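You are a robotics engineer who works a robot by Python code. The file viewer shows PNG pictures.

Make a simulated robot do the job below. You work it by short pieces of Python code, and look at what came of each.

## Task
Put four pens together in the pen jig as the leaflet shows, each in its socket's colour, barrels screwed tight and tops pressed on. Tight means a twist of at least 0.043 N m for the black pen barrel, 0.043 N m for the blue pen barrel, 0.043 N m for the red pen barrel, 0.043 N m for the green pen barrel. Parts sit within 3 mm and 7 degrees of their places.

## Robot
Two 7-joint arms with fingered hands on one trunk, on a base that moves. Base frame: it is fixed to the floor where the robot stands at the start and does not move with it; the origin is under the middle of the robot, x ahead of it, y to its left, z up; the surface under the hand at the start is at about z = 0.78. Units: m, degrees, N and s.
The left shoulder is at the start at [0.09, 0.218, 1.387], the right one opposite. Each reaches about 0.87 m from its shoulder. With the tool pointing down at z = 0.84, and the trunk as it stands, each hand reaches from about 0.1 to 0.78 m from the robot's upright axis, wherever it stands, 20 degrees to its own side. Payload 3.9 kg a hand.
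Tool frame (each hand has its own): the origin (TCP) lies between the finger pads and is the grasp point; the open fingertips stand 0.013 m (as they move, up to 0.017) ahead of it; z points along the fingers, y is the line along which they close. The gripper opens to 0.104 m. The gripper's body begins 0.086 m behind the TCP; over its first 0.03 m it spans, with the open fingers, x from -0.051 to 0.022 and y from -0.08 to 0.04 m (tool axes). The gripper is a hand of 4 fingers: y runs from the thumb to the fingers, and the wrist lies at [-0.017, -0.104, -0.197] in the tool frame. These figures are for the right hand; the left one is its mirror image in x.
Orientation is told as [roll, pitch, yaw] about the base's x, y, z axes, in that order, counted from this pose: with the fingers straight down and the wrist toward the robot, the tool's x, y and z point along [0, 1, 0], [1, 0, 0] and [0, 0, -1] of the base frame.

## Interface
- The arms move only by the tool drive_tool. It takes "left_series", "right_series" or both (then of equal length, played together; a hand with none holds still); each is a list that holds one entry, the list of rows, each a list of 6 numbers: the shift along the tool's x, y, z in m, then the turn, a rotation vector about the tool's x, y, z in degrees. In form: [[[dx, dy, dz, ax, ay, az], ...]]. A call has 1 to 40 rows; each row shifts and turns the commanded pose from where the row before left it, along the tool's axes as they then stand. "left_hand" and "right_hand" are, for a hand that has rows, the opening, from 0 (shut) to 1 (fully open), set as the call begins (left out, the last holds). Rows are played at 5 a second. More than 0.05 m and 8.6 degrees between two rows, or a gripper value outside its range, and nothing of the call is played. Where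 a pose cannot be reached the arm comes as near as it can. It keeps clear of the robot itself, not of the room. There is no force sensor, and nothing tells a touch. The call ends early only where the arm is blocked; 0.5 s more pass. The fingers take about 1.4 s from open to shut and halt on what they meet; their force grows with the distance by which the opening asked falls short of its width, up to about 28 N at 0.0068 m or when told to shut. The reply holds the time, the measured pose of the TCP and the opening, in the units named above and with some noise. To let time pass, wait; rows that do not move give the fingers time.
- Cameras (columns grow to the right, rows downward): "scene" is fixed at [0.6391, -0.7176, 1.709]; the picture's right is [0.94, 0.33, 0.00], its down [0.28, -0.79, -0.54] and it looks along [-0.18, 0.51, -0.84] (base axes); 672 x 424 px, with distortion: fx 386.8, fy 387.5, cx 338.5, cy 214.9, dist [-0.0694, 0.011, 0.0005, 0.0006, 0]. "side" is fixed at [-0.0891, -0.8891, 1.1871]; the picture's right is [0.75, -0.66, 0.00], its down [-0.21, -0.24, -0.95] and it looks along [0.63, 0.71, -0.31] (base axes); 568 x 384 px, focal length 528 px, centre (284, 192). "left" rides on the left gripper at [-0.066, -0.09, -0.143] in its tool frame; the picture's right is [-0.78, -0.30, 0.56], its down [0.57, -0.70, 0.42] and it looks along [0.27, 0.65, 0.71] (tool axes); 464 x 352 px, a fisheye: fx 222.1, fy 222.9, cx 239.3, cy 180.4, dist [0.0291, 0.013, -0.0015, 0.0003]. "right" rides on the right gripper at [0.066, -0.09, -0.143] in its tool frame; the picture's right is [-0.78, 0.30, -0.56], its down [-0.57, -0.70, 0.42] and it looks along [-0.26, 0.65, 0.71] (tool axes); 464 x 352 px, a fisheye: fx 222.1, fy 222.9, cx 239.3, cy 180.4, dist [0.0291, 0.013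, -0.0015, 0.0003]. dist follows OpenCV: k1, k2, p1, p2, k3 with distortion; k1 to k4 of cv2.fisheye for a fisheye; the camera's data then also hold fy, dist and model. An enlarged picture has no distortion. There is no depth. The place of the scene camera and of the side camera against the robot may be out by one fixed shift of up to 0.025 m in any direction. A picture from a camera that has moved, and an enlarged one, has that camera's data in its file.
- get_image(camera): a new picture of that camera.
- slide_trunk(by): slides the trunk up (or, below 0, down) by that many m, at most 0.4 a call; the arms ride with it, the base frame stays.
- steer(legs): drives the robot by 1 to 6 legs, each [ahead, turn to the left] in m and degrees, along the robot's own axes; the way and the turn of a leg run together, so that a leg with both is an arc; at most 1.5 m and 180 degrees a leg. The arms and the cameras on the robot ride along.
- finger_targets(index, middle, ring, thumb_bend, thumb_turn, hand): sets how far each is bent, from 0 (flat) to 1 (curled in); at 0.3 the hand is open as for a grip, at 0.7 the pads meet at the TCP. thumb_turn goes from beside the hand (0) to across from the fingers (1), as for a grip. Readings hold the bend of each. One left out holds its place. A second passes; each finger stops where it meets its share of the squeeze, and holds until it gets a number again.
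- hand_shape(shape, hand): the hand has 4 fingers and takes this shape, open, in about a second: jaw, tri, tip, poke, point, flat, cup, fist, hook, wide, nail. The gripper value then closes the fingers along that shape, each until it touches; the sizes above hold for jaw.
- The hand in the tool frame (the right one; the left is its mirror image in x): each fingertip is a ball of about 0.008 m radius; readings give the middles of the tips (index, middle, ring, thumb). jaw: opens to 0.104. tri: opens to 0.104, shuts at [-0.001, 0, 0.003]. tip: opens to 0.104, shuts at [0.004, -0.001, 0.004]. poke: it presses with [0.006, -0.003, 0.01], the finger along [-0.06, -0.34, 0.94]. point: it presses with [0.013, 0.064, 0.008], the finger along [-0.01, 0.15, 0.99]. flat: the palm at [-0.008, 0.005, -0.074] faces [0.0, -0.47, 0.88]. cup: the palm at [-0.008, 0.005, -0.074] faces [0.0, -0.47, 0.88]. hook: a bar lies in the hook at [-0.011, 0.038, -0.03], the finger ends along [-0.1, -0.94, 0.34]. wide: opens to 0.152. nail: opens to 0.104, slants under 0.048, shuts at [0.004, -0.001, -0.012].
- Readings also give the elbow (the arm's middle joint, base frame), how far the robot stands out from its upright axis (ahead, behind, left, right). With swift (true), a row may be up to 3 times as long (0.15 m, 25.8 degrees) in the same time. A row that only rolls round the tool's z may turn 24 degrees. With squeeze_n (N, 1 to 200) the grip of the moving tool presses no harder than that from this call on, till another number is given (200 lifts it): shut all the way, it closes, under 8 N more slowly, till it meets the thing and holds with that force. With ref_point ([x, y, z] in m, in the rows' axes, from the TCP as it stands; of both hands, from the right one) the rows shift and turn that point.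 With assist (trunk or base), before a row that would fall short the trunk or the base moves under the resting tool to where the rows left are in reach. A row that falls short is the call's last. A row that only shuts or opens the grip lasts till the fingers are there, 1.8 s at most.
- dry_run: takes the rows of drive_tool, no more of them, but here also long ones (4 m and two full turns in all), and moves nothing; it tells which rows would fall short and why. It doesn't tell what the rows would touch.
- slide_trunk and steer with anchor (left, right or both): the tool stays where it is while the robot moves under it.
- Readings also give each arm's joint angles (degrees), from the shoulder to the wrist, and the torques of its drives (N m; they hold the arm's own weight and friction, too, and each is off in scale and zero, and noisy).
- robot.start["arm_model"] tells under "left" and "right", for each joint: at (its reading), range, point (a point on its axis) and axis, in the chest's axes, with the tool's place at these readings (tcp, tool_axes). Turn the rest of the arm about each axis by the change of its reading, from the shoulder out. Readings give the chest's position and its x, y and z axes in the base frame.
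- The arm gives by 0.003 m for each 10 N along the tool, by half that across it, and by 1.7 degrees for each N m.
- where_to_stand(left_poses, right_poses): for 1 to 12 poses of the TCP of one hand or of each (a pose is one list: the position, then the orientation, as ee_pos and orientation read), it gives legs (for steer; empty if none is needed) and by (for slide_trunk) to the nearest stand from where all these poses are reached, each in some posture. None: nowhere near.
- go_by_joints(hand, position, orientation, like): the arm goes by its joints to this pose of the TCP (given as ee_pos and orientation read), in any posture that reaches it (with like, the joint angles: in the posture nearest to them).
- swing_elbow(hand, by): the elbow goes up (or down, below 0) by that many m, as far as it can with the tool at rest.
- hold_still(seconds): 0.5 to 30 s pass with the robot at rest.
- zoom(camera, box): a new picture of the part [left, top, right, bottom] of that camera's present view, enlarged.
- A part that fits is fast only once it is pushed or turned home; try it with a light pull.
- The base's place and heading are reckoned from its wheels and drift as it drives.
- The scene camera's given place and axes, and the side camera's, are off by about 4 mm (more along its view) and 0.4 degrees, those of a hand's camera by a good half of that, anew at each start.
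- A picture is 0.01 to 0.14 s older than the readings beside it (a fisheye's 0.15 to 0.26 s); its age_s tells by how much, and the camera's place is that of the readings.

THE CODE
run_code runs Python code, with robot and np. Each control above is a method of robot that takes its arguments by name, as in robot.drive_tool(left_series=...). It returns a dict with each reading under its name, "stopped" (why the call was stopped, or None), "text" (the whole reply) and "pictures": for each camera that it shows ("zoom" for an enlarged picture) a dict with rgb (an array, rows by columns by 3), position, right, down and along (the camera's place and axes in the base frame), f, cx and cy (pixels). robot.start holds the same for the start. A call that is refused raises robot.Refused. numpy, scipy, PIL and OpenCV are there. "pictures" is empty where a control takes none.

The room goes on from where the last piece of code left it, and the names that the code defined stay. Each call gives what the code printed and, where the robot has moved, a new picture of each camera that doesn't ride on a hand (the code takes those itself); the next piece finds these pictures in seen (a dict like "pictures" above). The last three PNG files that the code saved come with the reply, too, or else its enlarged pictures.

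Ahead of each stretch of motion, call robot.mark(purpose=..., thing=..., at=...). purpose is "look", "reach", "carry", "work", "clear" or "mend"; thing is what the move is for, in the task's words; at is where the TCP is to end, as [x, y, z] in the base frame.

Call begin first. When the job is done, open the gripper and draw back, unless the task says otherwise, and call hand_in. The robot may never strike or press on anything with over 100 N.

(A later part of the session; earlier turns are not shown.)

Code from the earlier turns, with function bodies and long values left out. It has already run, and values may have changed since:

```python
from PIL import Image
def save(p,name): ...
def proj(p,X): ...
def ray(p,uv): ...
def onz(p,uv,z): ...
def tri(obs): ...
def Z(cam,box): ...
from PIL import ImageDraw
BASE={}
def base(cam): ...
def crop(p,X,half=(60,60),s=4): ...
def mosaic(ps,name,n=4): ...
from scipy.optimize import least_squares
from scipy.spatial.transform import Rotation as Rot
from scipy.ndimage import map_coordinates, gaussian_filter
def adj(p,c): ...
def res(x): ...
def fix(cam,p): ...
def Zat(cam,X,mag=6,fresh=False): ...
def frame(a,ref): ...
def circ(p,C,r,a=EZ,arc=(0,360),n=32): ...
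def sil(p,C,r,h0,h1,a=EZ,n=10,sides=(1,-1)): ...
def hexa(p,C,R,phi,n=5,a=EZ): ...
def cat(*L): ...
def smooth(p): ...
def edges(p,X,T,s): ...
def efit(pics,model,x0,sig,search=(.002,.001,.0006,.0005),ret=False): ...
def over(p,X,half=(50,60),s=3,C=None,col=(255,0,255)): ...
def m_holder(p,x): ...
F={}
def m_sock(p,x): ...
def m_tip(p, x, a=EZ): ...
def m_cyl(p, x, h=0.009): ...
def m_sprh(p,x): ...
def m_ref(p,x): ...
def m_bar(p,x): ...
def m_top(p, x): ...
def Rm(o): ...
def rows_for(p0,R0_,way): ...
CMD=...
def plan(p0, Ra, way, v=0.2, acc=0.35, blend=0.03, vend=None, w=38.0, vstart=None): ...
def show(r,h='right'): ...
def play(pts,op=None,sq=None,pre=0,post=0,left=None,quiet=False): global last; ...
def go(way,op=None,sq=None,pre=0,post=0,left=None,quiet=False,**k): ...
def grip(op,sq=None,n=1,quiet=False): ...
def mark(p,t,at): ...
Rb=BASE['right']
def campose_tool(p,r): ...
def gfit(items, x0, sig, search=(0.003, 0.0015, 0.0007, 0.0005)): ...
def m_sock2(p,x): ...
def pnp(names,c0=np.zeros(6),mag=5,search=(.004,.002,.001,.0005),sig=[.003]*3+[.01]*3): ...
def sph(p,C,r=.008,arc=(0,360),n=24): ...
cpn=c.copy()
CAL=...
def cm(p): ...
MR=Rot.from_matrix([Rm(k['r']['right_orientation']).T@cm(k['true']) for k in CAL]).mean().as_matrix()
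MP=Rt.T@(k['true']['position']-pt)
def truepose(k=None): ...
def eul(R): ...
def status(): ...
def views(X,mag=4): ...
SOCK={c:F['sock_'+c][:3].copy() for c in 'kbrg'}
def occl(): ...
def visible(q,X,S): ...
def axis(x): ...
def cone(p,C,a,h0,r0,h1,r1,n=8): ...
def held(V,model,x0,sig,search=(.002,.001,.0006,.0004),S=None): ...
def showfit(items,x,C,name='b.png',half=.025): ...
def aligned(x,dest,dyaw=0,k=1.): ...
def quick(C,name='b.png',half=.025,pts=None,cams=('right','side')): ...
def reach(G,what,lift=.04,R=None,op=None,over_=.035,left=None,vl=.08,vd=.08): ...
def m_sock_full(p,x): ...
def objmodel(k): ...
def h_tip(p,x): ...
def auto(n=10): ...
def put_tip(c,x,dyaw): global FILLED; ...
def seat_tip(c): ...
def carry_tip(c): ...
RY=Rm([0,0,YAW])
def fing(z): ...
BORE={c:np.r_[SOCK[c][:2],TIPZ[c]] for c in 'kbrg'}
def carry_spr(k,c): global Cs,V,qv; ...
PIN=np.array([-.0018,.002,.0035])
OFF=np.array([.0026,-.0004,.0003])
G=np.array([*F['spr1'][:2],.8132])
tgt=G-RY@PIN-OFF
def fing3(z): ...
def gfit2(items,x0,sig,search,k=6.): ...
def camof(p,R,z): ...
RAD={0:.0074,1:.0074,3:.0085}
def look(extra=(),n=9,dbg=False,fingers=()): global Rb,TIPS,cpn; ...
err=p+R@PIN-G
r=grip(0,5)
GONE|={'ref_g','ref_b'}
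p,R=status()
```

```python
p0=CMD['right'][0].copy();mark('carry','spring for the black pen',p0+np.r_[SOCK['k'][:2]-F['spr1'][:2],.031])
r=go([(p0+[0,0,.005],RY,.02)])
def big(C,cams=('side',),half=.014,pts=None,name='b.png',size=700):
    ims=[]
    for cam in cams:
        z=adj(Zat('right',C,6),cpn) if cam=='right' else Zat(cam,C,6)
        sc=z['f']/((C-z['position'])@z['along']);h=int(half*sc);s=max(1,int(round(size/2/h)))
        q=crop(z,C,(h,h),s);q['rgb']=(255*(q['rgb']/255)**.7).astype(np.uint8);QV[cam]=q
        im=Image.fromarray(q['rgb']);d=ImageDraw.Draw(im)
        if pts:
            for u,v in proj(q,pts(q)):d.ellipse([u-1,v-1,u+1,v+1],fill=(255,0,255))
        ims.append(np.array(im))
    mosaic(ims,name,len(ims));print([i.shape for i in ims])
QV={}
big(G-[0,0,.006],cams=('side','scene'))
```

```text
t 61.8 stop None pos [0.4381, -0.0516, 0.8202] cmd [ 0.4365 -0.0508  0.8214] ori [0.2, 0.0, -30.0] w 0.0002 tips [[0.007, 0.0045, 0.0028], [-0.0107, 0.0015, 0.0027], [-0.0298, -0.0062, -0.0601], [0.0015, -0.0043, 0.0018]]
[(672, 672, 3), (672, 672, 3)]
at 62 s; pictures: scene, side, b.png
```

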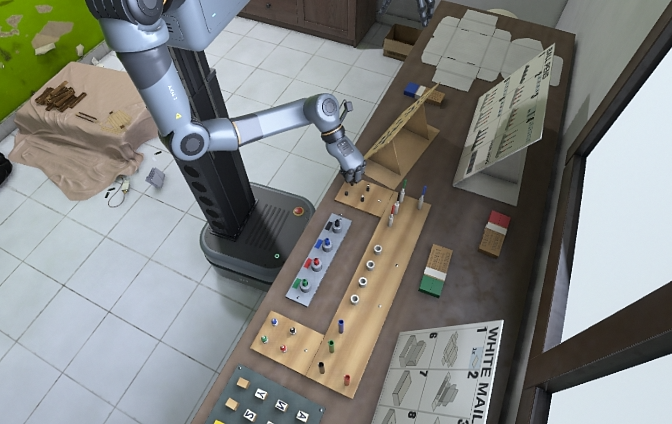

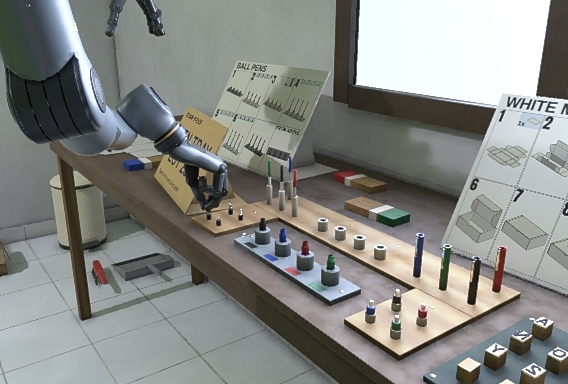

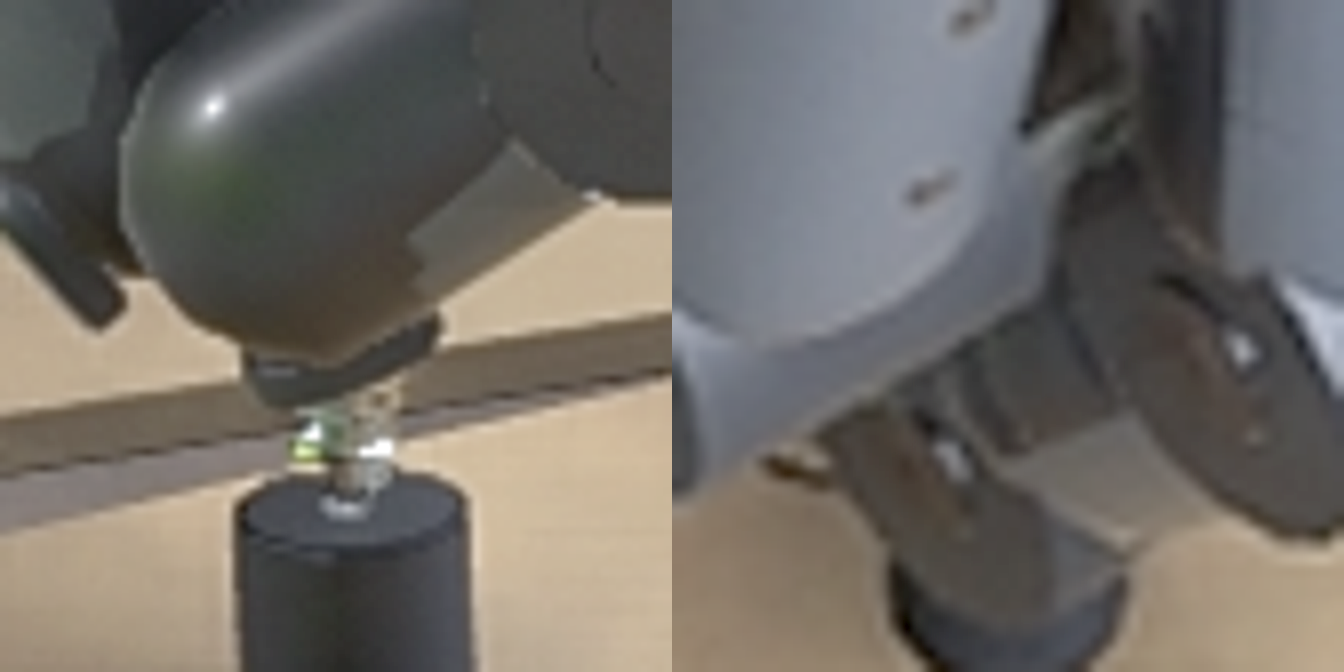

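```python
a=QV['side']['rgb'].copy()
last=r=robot.hold_still(seconds=1.5);show(r)
big(G-[0,0,.006],cams=('side',));mosaic([a,QV['side']['rgb']],'b.png')
```

```text
t 63.3 stop None pos [0.438, -0.0517, 0.82] cmd [ 0.4365 -0.0508  0.8214] ori [0.2, 0.0, -30.0] w 0.0002 tips [[0.007, 0.0045, 0.0028], [-0.0107, 0.0015, 0.0027], [-0.0308, -0.0065, -0.0598], [0.0015, -0.0043, 0.0018]]
[(672, 672, 3)]
at 63 s; pictures: scene, side, b.png
```

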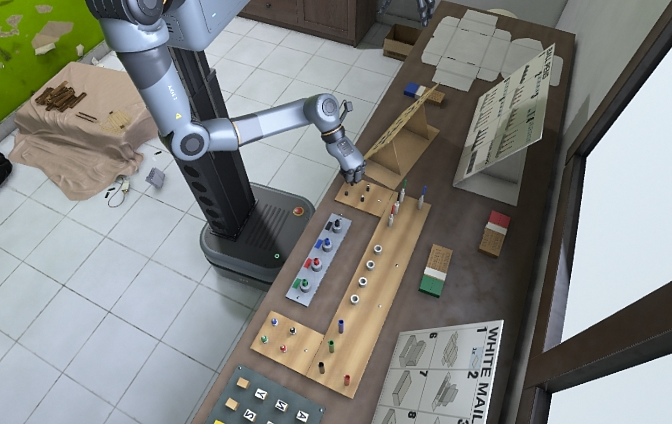

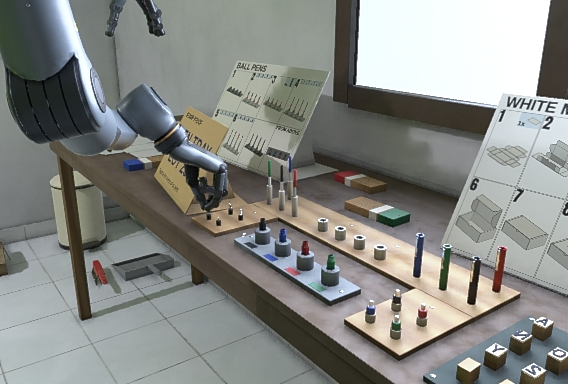

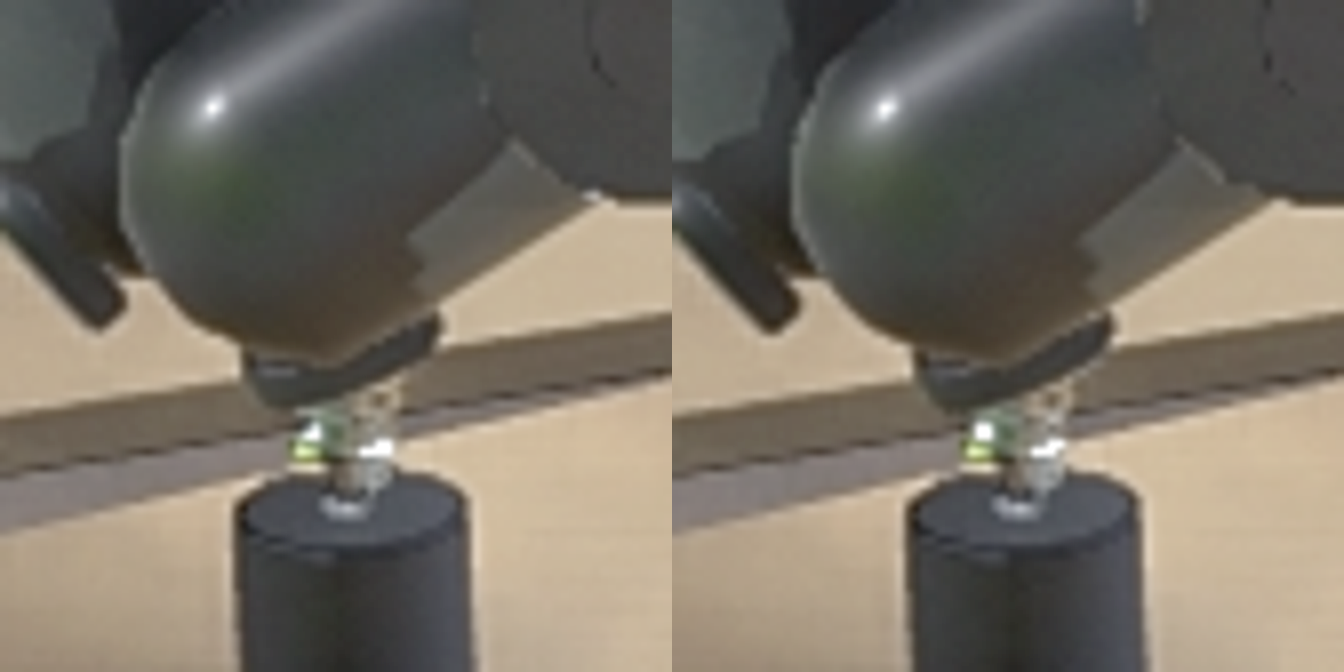

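```python
mark('mend','spring',CMD['right'][0]-[0,0,.002])
r=go([(CMD['right'][0]-[0,0,.002],RY,.02)])
r=grip(.2)
PIN=np.array([.0036,-.0012,.0035]);OFF=np.array([.0024,-.0005,.0003])
G=np.array([*F['spr1'][:2],.8122]);tgt=G-RY@PIN-OFF
mark('mend','spring',tgt)
r=go([(CMD['right'][0]+[0,0,.018],RY,.05),(tgt+[0,0,.032],RY,.08)],blend=.01)
r=robot.hand_shape(shape='tip',hand='right')
r=go([(tgt,RY,.05)],op=.17,pre=4)
items=look(['spr1'],fingers=(0,3));p,R=status();err=p+R@PIN-G;print('err',err,R.T@err)
quick(G,pts=lambda z:np.vstack([fing(z),sil(z,G,.00225,-.0125,.0055)[0]]),half=.025)
```

```text
t 63.8 stop None pos [0.4354, -0.0513, 0.818] cmd [ 0.4365 -0.0508  0.8194] ori [0.2, 0.0, -30.0] w 0.0002 tips [[0.007, 0.0045, 0.0028], [-0.0107, 0.0015, 0.0027], [-0.0308, -0.0065, -0.0598], [0.0015, -0.0043, 0.0018]]
t 64.8 stop None pos [0.4353, -0.0518, 0.8176] cmd [ 0.4365 -0.0508  0.8194] ori [0.2, 0.0, -30.0] w 0.0213 tips [[0.008, 0.0187, 0.004], [-0.0109, 0.0178, 0.0043], [-0.0296, -0.0072, -0.054], [0.0, -0.019, 0.0027]]
t 66.1 stop None pos [0.437, -0.0566, 0.8473] cmd [ 0.4367 -0.057   0.8474] ori [0.2, 0.0, -30.0] w 0.0216 tips [[0.008, 0.0187, 0.004], [-0.0109, 0.0178, 0.0043], [-0.0296, -0.0072, -0.054], [0.0, -0.019, 0.0027]]
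t 70.3 stop None pos [0.4373, -0.0567, 0.8148] cmd [ 0.4367 -0.057   0.8154] ori [0.1, 0.0, -30.0] w 0.0176 tips [[0.008, 0.0158, 0.0041], [-0.0106, -0.0045, -0.0464], [-0.0296, -0.0072, -0.054], [-0.0002, -0.0177, 0.0031]]
pnp ['spr1', 'ref_k', 'ref_r'] q 0.091 tips [[0.0081, 0.0158, 0.0041], [-0.0003, -0.0178, 0.0033]]
true [ 0.4382 -0.0573  0.8158] true-cmd [ 0.0014 -0.0003  0.0004] true-read [ 0.0009 -0.0006  0.001 ] eul [ -0.0779  -0.0312 -29.9277] pinch [ 0.4392 -0.0534  0.8121]
err [-0.001   0.0002  0.0001] [-0.0003 -0.001  -0.0001]
at 70 s; pictures: scene, side, b.png
```

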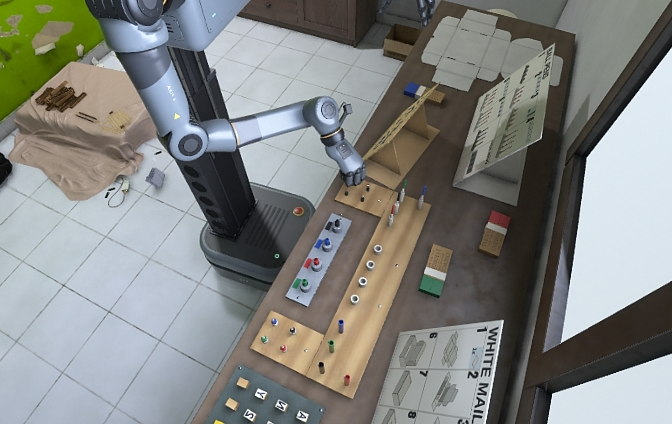

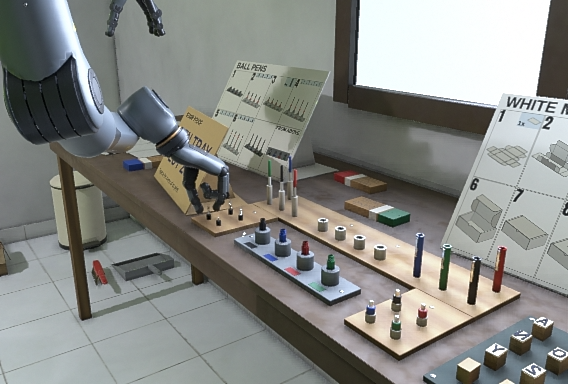

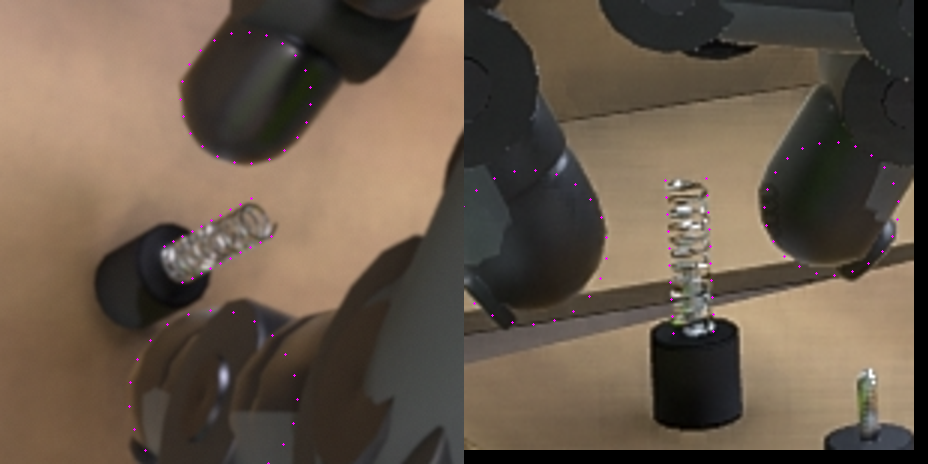

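```python
def edges(p,X,T,s):
    uv=proj(p,X);t=proj(p,X+T/np.linalg.norm(T,axis=1)[:,None]*1e-4)-uv;t/=np.linalg.norm(t,axis=1)[:,None];n=np.c_[-t[:,1],t[:,0]]
    pol=p.get('pol')
    if pol is not None: n*=np.sign(((uv-proj(p,pol))*n).sum(1))[:,None]
    o=np.arange(-s-1,s+1.01,.25);im=smooth(p)
    pr=0
    for w in(-1.5,0,1.5):
        G=uv[:,None,:]+o[None,:,None]*n[:,None,:]+w*t[:,None,:]
        pr=pr+np.stack([map_coordinates(im[...,c],[G[...,1],G[...,0]],order=1,mode='nearest') for c in range(3)],-1)/3
    d=pr[:,8:]-pr[:,:-8];oo=o[4:-4]
    if pol is None:g=np.linalg.norm(d,axis=-1)
    else:
        g=np.maximum(d.sum(-1)/1.7,0)*np.clip((150-pr[:,:-8].mean(-1))/35,0.05,1)+1e-6
    i=np.argmax(g*np.exp(-.5*(oo/(s*.9))**2),1)
    off=[]
    for k,j in enumerate(i):
        lo,hi=max(j-5,0),min(j+6,len(oo));w=np.maximum(g[k,lo:hi]-.6*g[k,j],0)+1e-9;off.append((w*oo[lo:hi]).sum()/w.sum())
    off=np.array(off);st=g[np.arange(len(i)),i]
    return uv+off[:,None]*n,n,np.clip(st/20,0,1)
def look(extra=(),n=9,dbg=False,fingers=()):
    global cpn,Rb,TIPS
    cpn=np.array([.0015,.001,-.001,.005,.004,.002])
    names=list(dict.fromkeys(list(extra)+auto(n)));Rb=b=BASE['right']
    p0=.6*(CMD['right'][0]+[.0025,-.0005,.0002])+.4*(np.array(last['right_ee_pos'])+[.0019,0,.001])
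    R0_=Rot.from_rotvec(np.radians([-.1,.08,0])).as_matrix()@Rm(last['right_orientation']);t0=np.array(last['right_fingertips'])
    def pose(x):return p0+x[:3],Rot.from_rotvec(x[3:6]).as_matrix()@R0_
    items=[]
    for k in names:
        z=Zat('right',F[k][:3]-[0,0,.008 if k[:3] not in('bar','ref') else .025],5)
        XT=objmodel(k)(camof(p0,R0_,z))
        def fn(p,x,XT=XT):return (camof(*pose(x),p),)+XT
        items.append((z,fn))
    if fingers:
        zs=Zat('side',p0,6);zr=Zat('right',p0,4);smooth(zs);smooth(zr)
        for j,i in enumerate(fingers):
            def cen(x,i=i,j=j):p,R=pose(x);return p+R@(t0[i]+x[6+3*j:9+3*j])
            S=[(p0+R0_@(t0[m]+s*np.array([0,.017*np.sign(t0[m][1]),-.03])),RAD[m]+.0005) for m in fingers if m!=i for s in(0,.3,.6,1)]
            for z in (zs,zr):
                if z is zr and i==3:continue
                q=z if z is zs else camof(p0,R0_,z);C=cen(np.zeros(15));X,T=sph(q,C,RAD[i],n=48)
                dn=R0_@np.array([0,-np.sign(t0[i][1])*.55,.83]);inw=R0_@np.array([0,-np.sign(t0[i][1]),.1]);u=(X-C)/RAD[i]
                m=(u@dn>.05)&(u@inw>-.15)&visible(q,X,S)
                if m.sum()<4:continue
                def fn(p,x,m=m,cen=cen,i=i,side=z is zs):
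                    q=dict(p) if side else camof(*pose(x),p);q['pol']=cen(x);X,T=sph(q,q['pol'],RAD[i],n=48);return q,X[m],T[m]
                items.append((z,fn))
    nf=len(fingers)
    x,q=gfit2(items,np.zeros(6+3*nf),[.0012]*3+[.0028]*3+[.0004]*3*nf,(.003,.002,.001,.0005))
    p,R=pose(x);tr=camof(p,R,b);cpn=np.r_[tr['position']-b['position'],Rot.from_matrix(cm(tr)@np.linalg.inv(cm(b))).as_rotvec()]
    rr={k:v for k,v in last.items() if k!='pictures'};TIPS=t0.copy()
    for j,i in enumerate(fingers):TIPS[i]+=x[6+3*j:9+3*j]
    rr['right_fingertips']=TIPS.tolist()
    CAL.append(dict(r=rr,cmd=[CMD['right'][0].copy(),CMD['right'][1].copy()],raw=b,true=tr))
    print('pnp',names,'q',round(q,3),'tips',TIPS[list(fingers)].round(4).tolist())
    if dbg:mosaic([over(*fn(p,x)[:2],(110,110),1) for p,fn in items],'a.png',6)
    return items
items=look(['spr1'],fingers=(0,3));p,R=status();err=p+R@PIN-G;print('err',err,R.T@err)
quick(G,pts=lambda z:np.vstack([fing(z),sil(z,G,.00225,-.0125,.0055)[0]]),half=.025)
```

```text
pnp ['spr1', 'ref_k', 'ref_r'] q 0.103 tips [[0.0081, 0.016, 0.0039], [-0.0001, -0.0178, 0.0028]]
true [ 0.4379 -0.0567  0.8168] true-cmd [0.0012 0.0003 0.0014] true-read [ 0.0006 -0.      0.002 ] eul [ -0.0586   0.1921 -30.0003] pinch [ 0.4391 -0.0528  0.8135]
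err [-0.0012  0.0008  0.0011] [ 0.0001 -0.0015 -0.0011]
at 70 s; pictures: b.png
```

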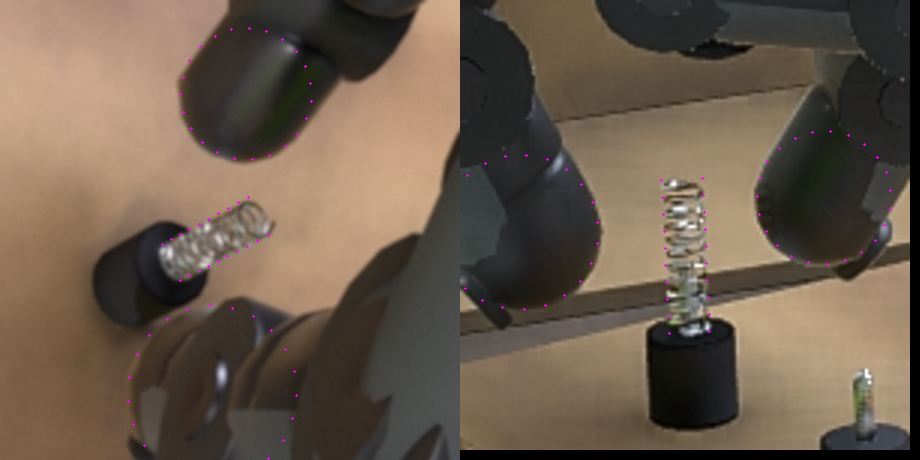

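```python
PIN=np.array([.0036,-.0005,.0035])
err=p+R@PIN-G
r=go([(CMD['right'][0]-err,RY,.02)],op=.09)
r=grip(.015,5,n=3);print(r['right_bend'])
items=look(['spr1']);p,R=status()
big(G-[0,0,.002],cams=('right','side'),half=.017,pts=lambda z:sil(z,G,.00225,-.0125,.0055)[0])
```

```text
t 71.0 stop None pos [0.4384, -0.058, 0.8139] cmd [ 0.4374 -0.0575  0.8143] ori [0.2, 0.0, -30.0] w 0.0135 tips [[0.0081, 0.0123, 0.0035], [-0.0116, -0.0031, -0.0459], [-0.0303, -0.0071, -0.0548], [0.0, -0.014, 0.0028]]
t 72.5 stop None pos [0.4384, -0.0575, 0.8142] cmd [ 0.4374 -0.0575  0.8143] ori [0.2, 0.0, -30.0] w 0.0 tips [[0.0066, 0.0061, 0.0053], [-0.011, -0.004, -0.0529], [-0.0301, -0.0069, -0.0603], [-0.0014, -0.0074, 0.0031]]
[0.69, 0.97, 1.0, 0.7, 1.0]
pnp ['spr1', 'ref_k', 'ref_r'] q 0.079 tips []
true [ 0.4396 -0.0579  0.8139] true-cmd [ 0.0022 -0.0005 -0.0004] true-read [ 0.0012 -0.0004 -0.0003] eul [  0.0235   0.0811 -29.961 ] pinch [ 0.4404 -0.0554  0.8097]
[(726, 726, 3), (714, 714, 3)]
at 73 s; pictures: scene, side, b.png
```

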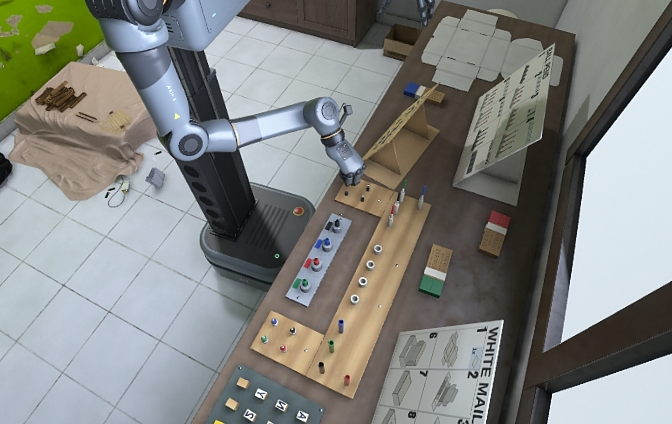

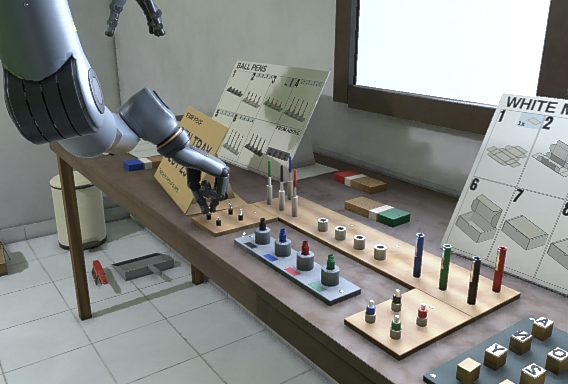

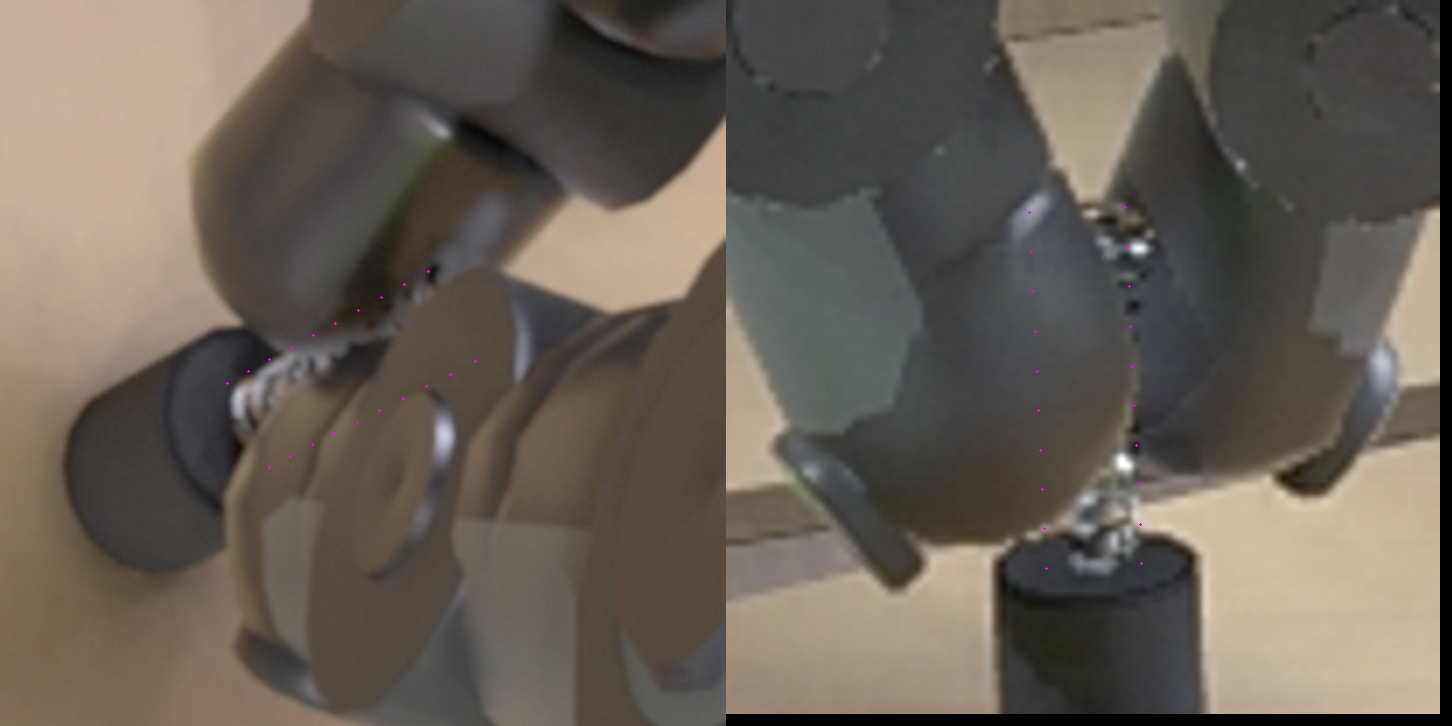

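```python
a=[QV['right']['rgb'].copy(),QV['side']['rgb'].copy()]
p0=CMD['right'][0].copy();mark('carry','spring for the black pen',p0+np.r_[SOCK['k'][:2]-F['spr1'][:2],.031])
r=go([(p0+[0,0,.004],RY,.02)],post=6);print(r['right_bend'])
big(G+[0,0,.002],cams=('right','side'),half=.017,pts=lambda z:sil(z,G+[0,0,.004],.00225,-.0125,.0055)[0])
```

```text
t 74.2 stop None pos [0.4381, -0.0564, 0.8176] cmd [ 0.4374 -0.0575  0.8183] ori [0.2, 0.0, -30.0] w 0.0 tips [[0.0066, 0.0061, 0.0053], [-0.011, -0.003, -0.055], [-0.0297, -0.0045, -0.0638], [-0.0014, -0.0074, 0.0031]]
[0.69, 1.0, 1.0, 0.7, 1.0]
[(738, 738, 3), (714, 714, 3)]
at 74 s; pictures: scene, side, b.png
```

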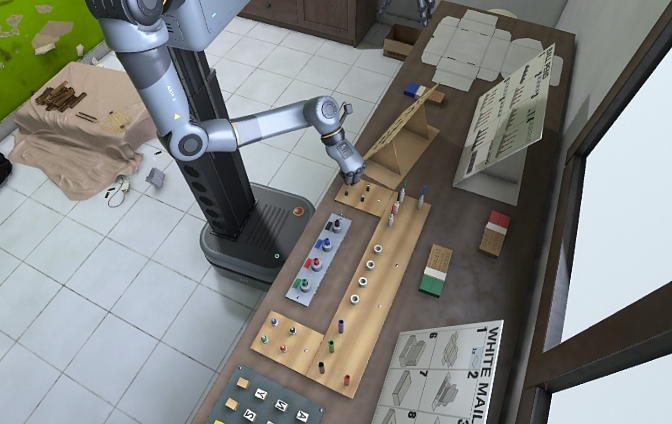

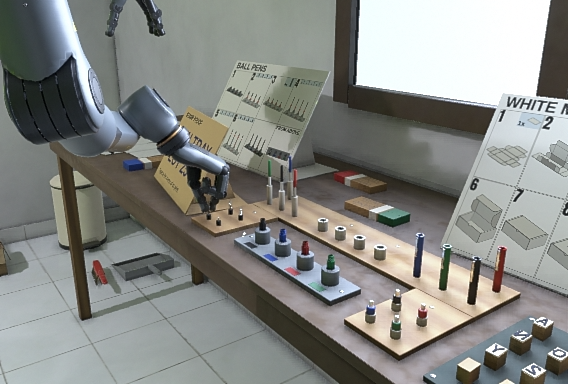

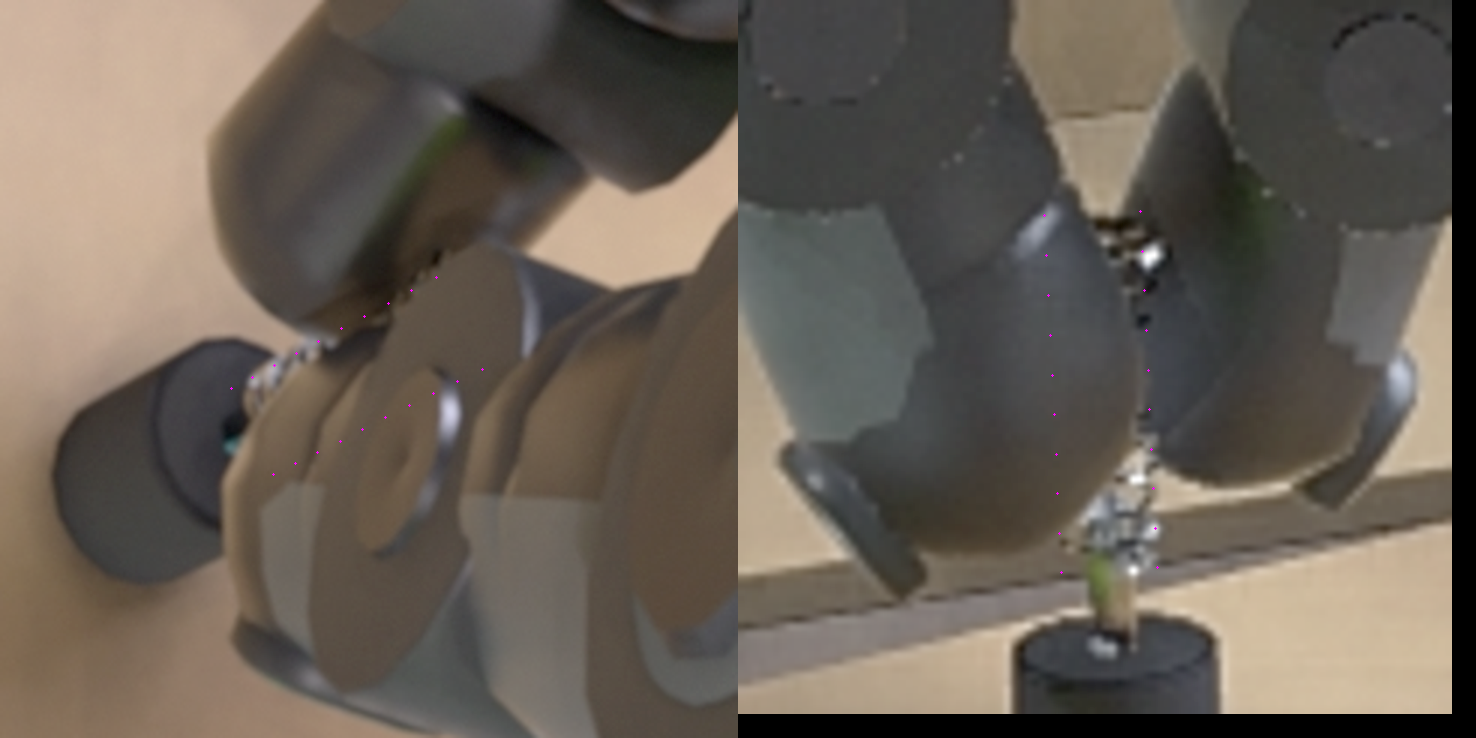

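```python
r=play([],sq=2,pre=4);print(r['right_bend'])
big(G+[0,0,.002],cams=('right','side'),half=.017,pts=lambda z:sil(z,G+[0,0,.004],.00225,-.0125,.0055)[0])
```

```text
t 75.4 stop None pos [0.4384, -0.0565, 0.8175] cmd [ 0.4374 -0.0575  0.8183] ori [0.2, 0.0, -30.0] w 0.0 tips [[0.0074, 0.0044, 0.0043], [-0.0111, -0.0015, -0.0508], [-0.0302, -0.0065, -0.0591], [-0.0006, -0.0104, 0.0035]]
[0.68, 0.96, 0.98, 0.7, 1.0]
[(738, 738, 3), (714, 714, 3)]
at 75 s; pictures: scene, side, b.png
```

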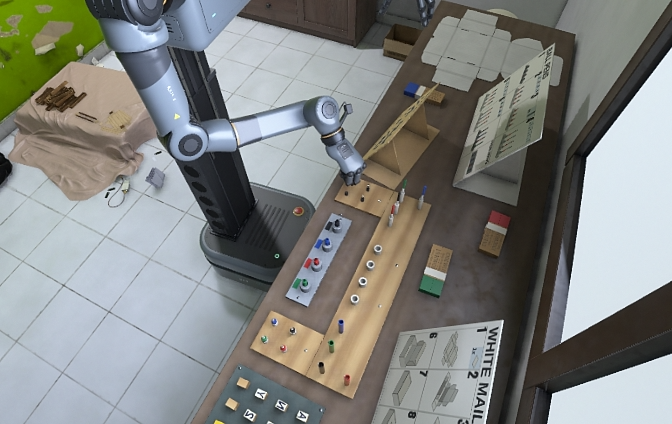

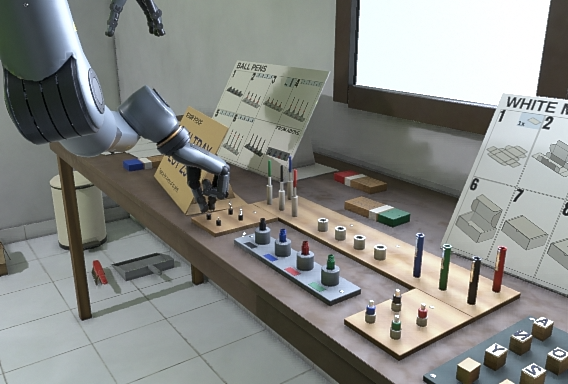

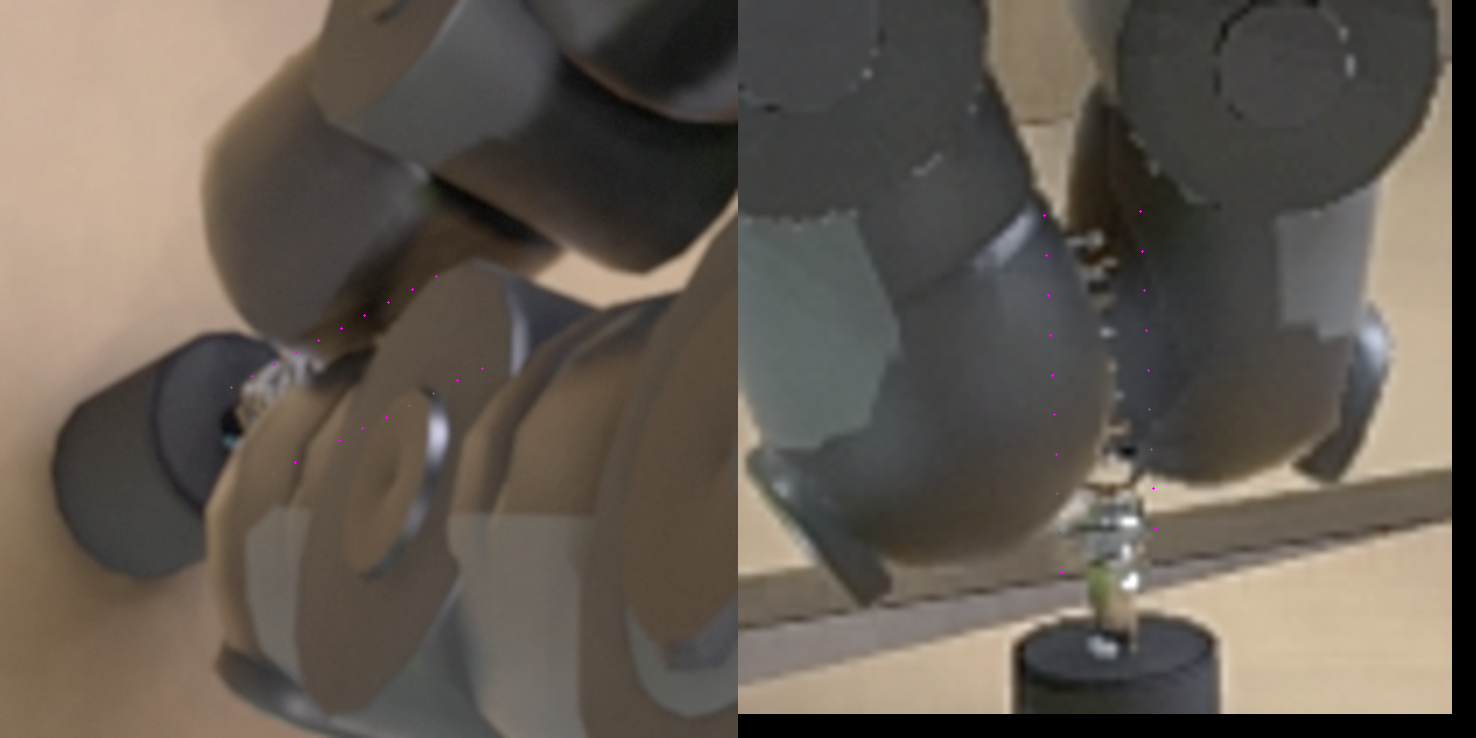

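```python
r=go([(CMD['right'][0]+[0,0,.007],RY,.02)]);print(r['right_bend'])
big(G+[0,0,.009],cams=('right','side'),half=.017,pts=lambda z:sil(z,G+[0,0,.011],.00225,-.0125,.0055)[0],name='a.png')
last=r=robot.hold_still(seconds=1.);show(r)
big(G+[0,0,.009],cams=('right','side'),half=.017,pts=lambda z:sil(z,G+[0,0,.011],.00225,-.0125,.0055)[0])
```

```text
t 76.3 stop None pos [0.4369, -0.0575, 0.8243] cmd [ 0.4374 -0.0575  0.8253] ori [0.2, 0.0, -30.0] w 0.0 tips [[0.0068, 0.003, 0.0034], [-0.0111, -0.0015, -0.0508], [-0.0302, -0.0065, -0.0591], [-0.0006, -0.0104, 0.0035]]
[0.69, 0.96, 0.98, 0.7, 1.0]
[(750, 750, 3), (714, 714, 3)]
t 77.3 stop None pos [0.4371, -0.0574, 0.8241] cmd [ 0.4374 -0.0575  0.8253] ori [0.2, 0.0, -30.0] w 0.0 tips [[0.0068, 0.003, 0.0034], [-0.011, -0.0033, -0.05], [-0.03, -0.0065, -0.0578], [-0.0006, -0.0104, 0.0035]]
[(750, 750, 3), (714, 714, 3)]
at 77 s; pictures: scene, side, a.png, b.png
```

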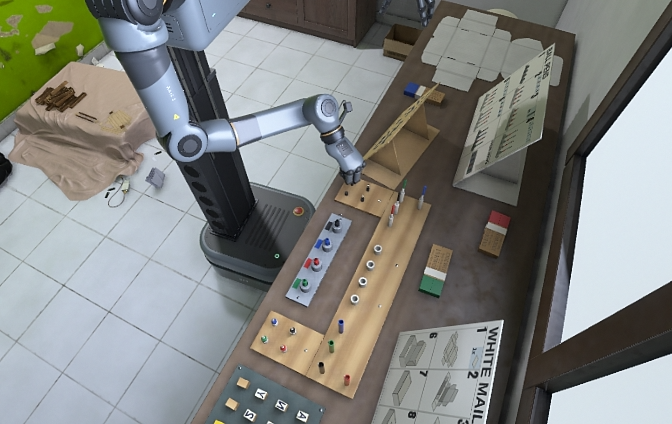

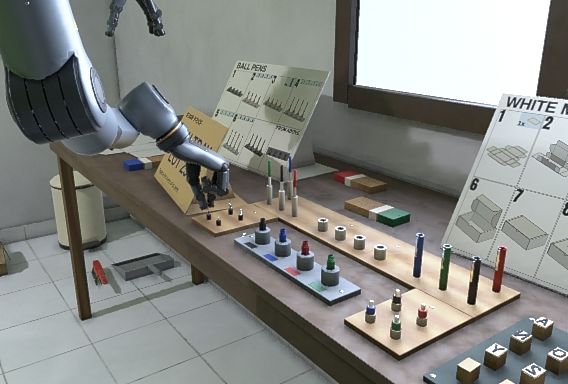

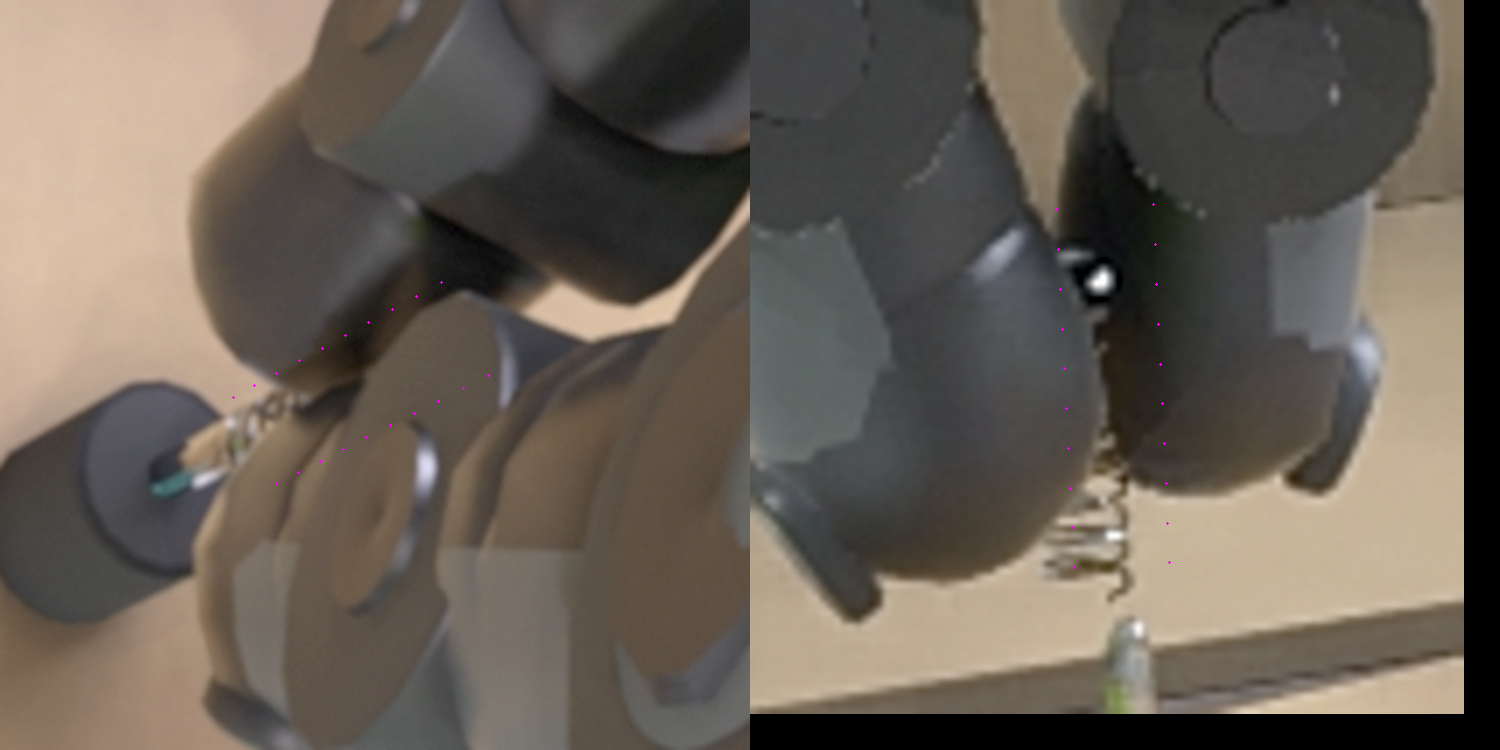

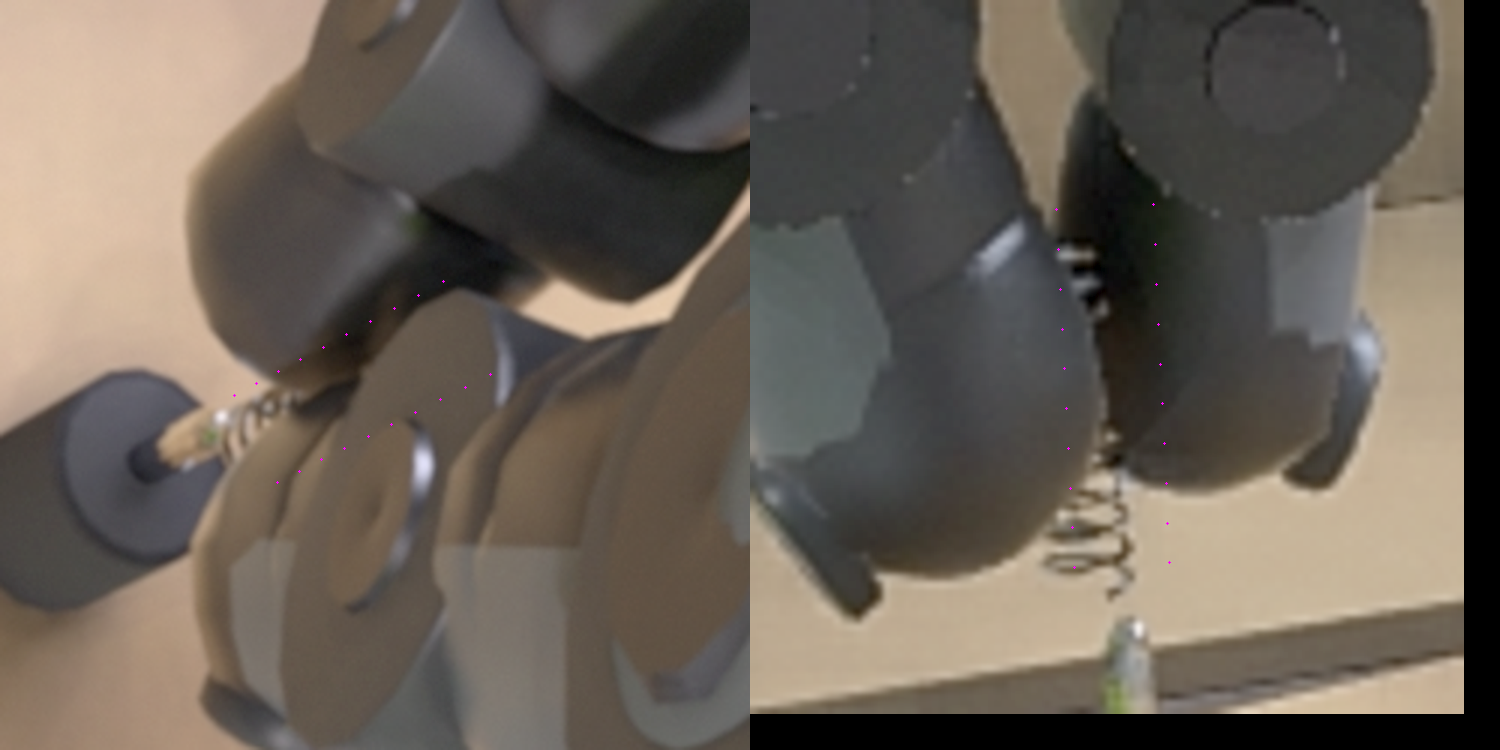

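```python
def spr_view(c):
    global Cs
    items=look(['sock_'+c]);p,R=status()
    Cs=BORE[c]+[0,0,.003]
    big(Cs+[0,0,.003],cams=('right','side'),half=.015,size=760,pts=lambda q:np.vstack([circ(q,BORE[c],.0035)[0],circ(q,Cs,.00225,n=16)[0],sil(q,Cs,.00225,0,.018)[0]]))
p0=CMD['right'][0].copy();tgt=p0+np.r_[SOCK['k'][:2]-F['spr1'][:2],.0283]+RY@[0,.002,0]
r=go([(p0+[0,0,.008],RY,.04),(p0+[0,0,.043],RY,.08),(tgt+[0,0,.015],RY),(tgt,RY,.05)],blend=.015,v=.14,acc=.25)
spr_view('k')
```

```text
t 80.2 stop None pos [0.4498, -0.218, 0.8529] cmd [ 0.449  -0.2176  0.8536] ori [0.2, 0.0, -30.0] w 0.0 tips [[0.0068, 0.003, 0.0034], [-0.011, -0.0033, -0.05], [-0.03, -0.0065, -0.0578], [-0.0006, -0.0104, 0.0035]]
pnp ['sock_k', 'spr2', 'spr1', 'spr4', 'ref_r', 'ref_k', 'spr3', 'hold_r'] q 0.096 tips []
true [ 0.4507 -0.2186  0.8547] true-cmd [ 0.0017 -0.0009  0.0011] true-read [ 0.0009 -0.0006  0.0018] eul [  0.0513   0.0518 -30.0301] pinch [ 0.449  -0.214   0.8513]
[(832, 832, 3), (800, 800, 3)]
at 80 s; pictures: scene, side, b.png
```

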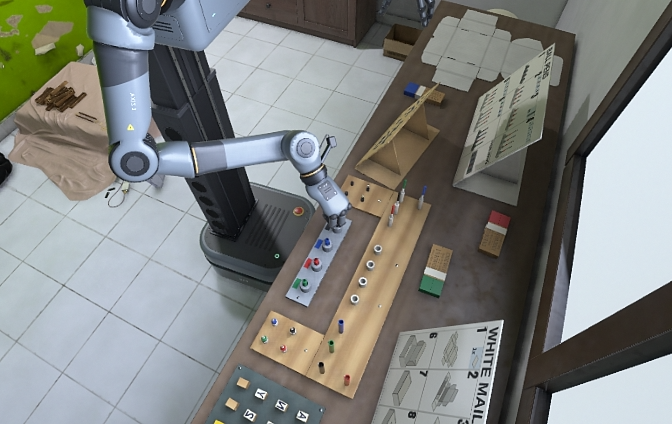

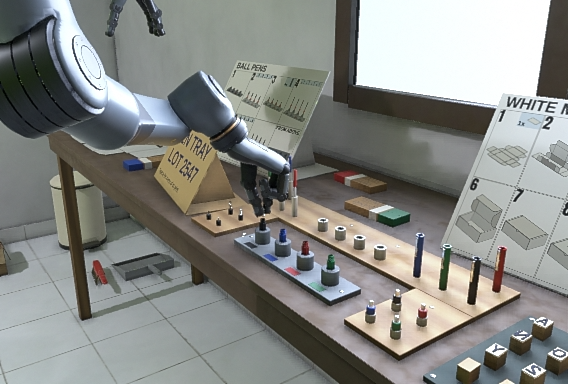

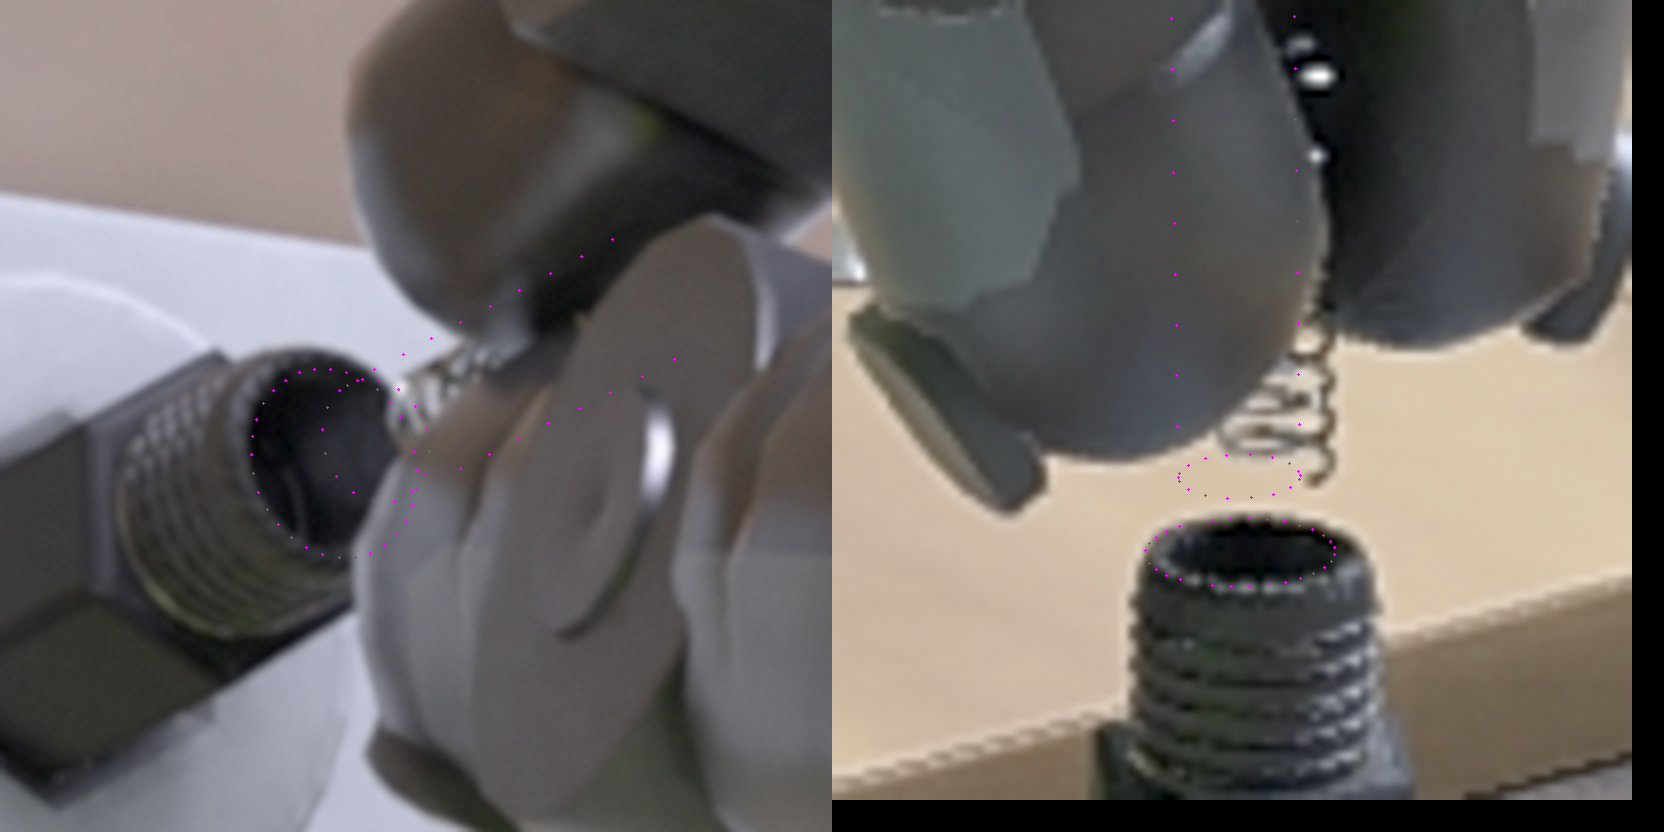

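```python
r=go([(CMD['right'][0]+[.0006,.0017,-.002],RY,.015)])
def spr_view(c,h=.003):
    global Cs
    items=look(['sock_'+c]);p,R=status()
    Cs=BORE[c]+[0,0,h]
    big(BORE[c]+[0,0,.005],cams=('right','side'),half=.013,size=640,pts=lambda q:np.vstack([circ(q,BORE[c],.0035)[0],circ(q,Cs,.00225,n=16)[0],sil(q,Cs,.00225,0,.018)[0]]))
BORE['k']=BORE['k']+[.0005,-.0003,0]
spr_view('k',.0015)
```

```text
t 80.9 stop None pos [0.4505, -0.2157, 0.8515] cmd [ 0.4496 -0.2159  0.8516] ori [0.2, 0.0, -30.0] w 0.0 tips [[0.0068, 0.003, 0.0034], [-0.011, -0.0033, -0.05], [-0.03, -0.0065, -0.0578], [-0.0006, -0.0104, 0.0035]]
pnp ['sock_k', 'spr2', 'spr1', 'spr4', 'ref_r', 'ref_k', 'spr3', 'hold_r'] q 0.087 tips []
true [ 0.4516 -0.2169  0.8516] true-cmd [ 0.0021 -0.0009  0.    ] true-read [ 0.0011 -0.0012  0.0001] eul [  0.0269   0.049  -30.0173] pinch [ 0.45   -0.2123  0.8482]
[(728, 728, 3), (616, 616, 3)]
at 81 s; pictures: scene, side, b.png
```

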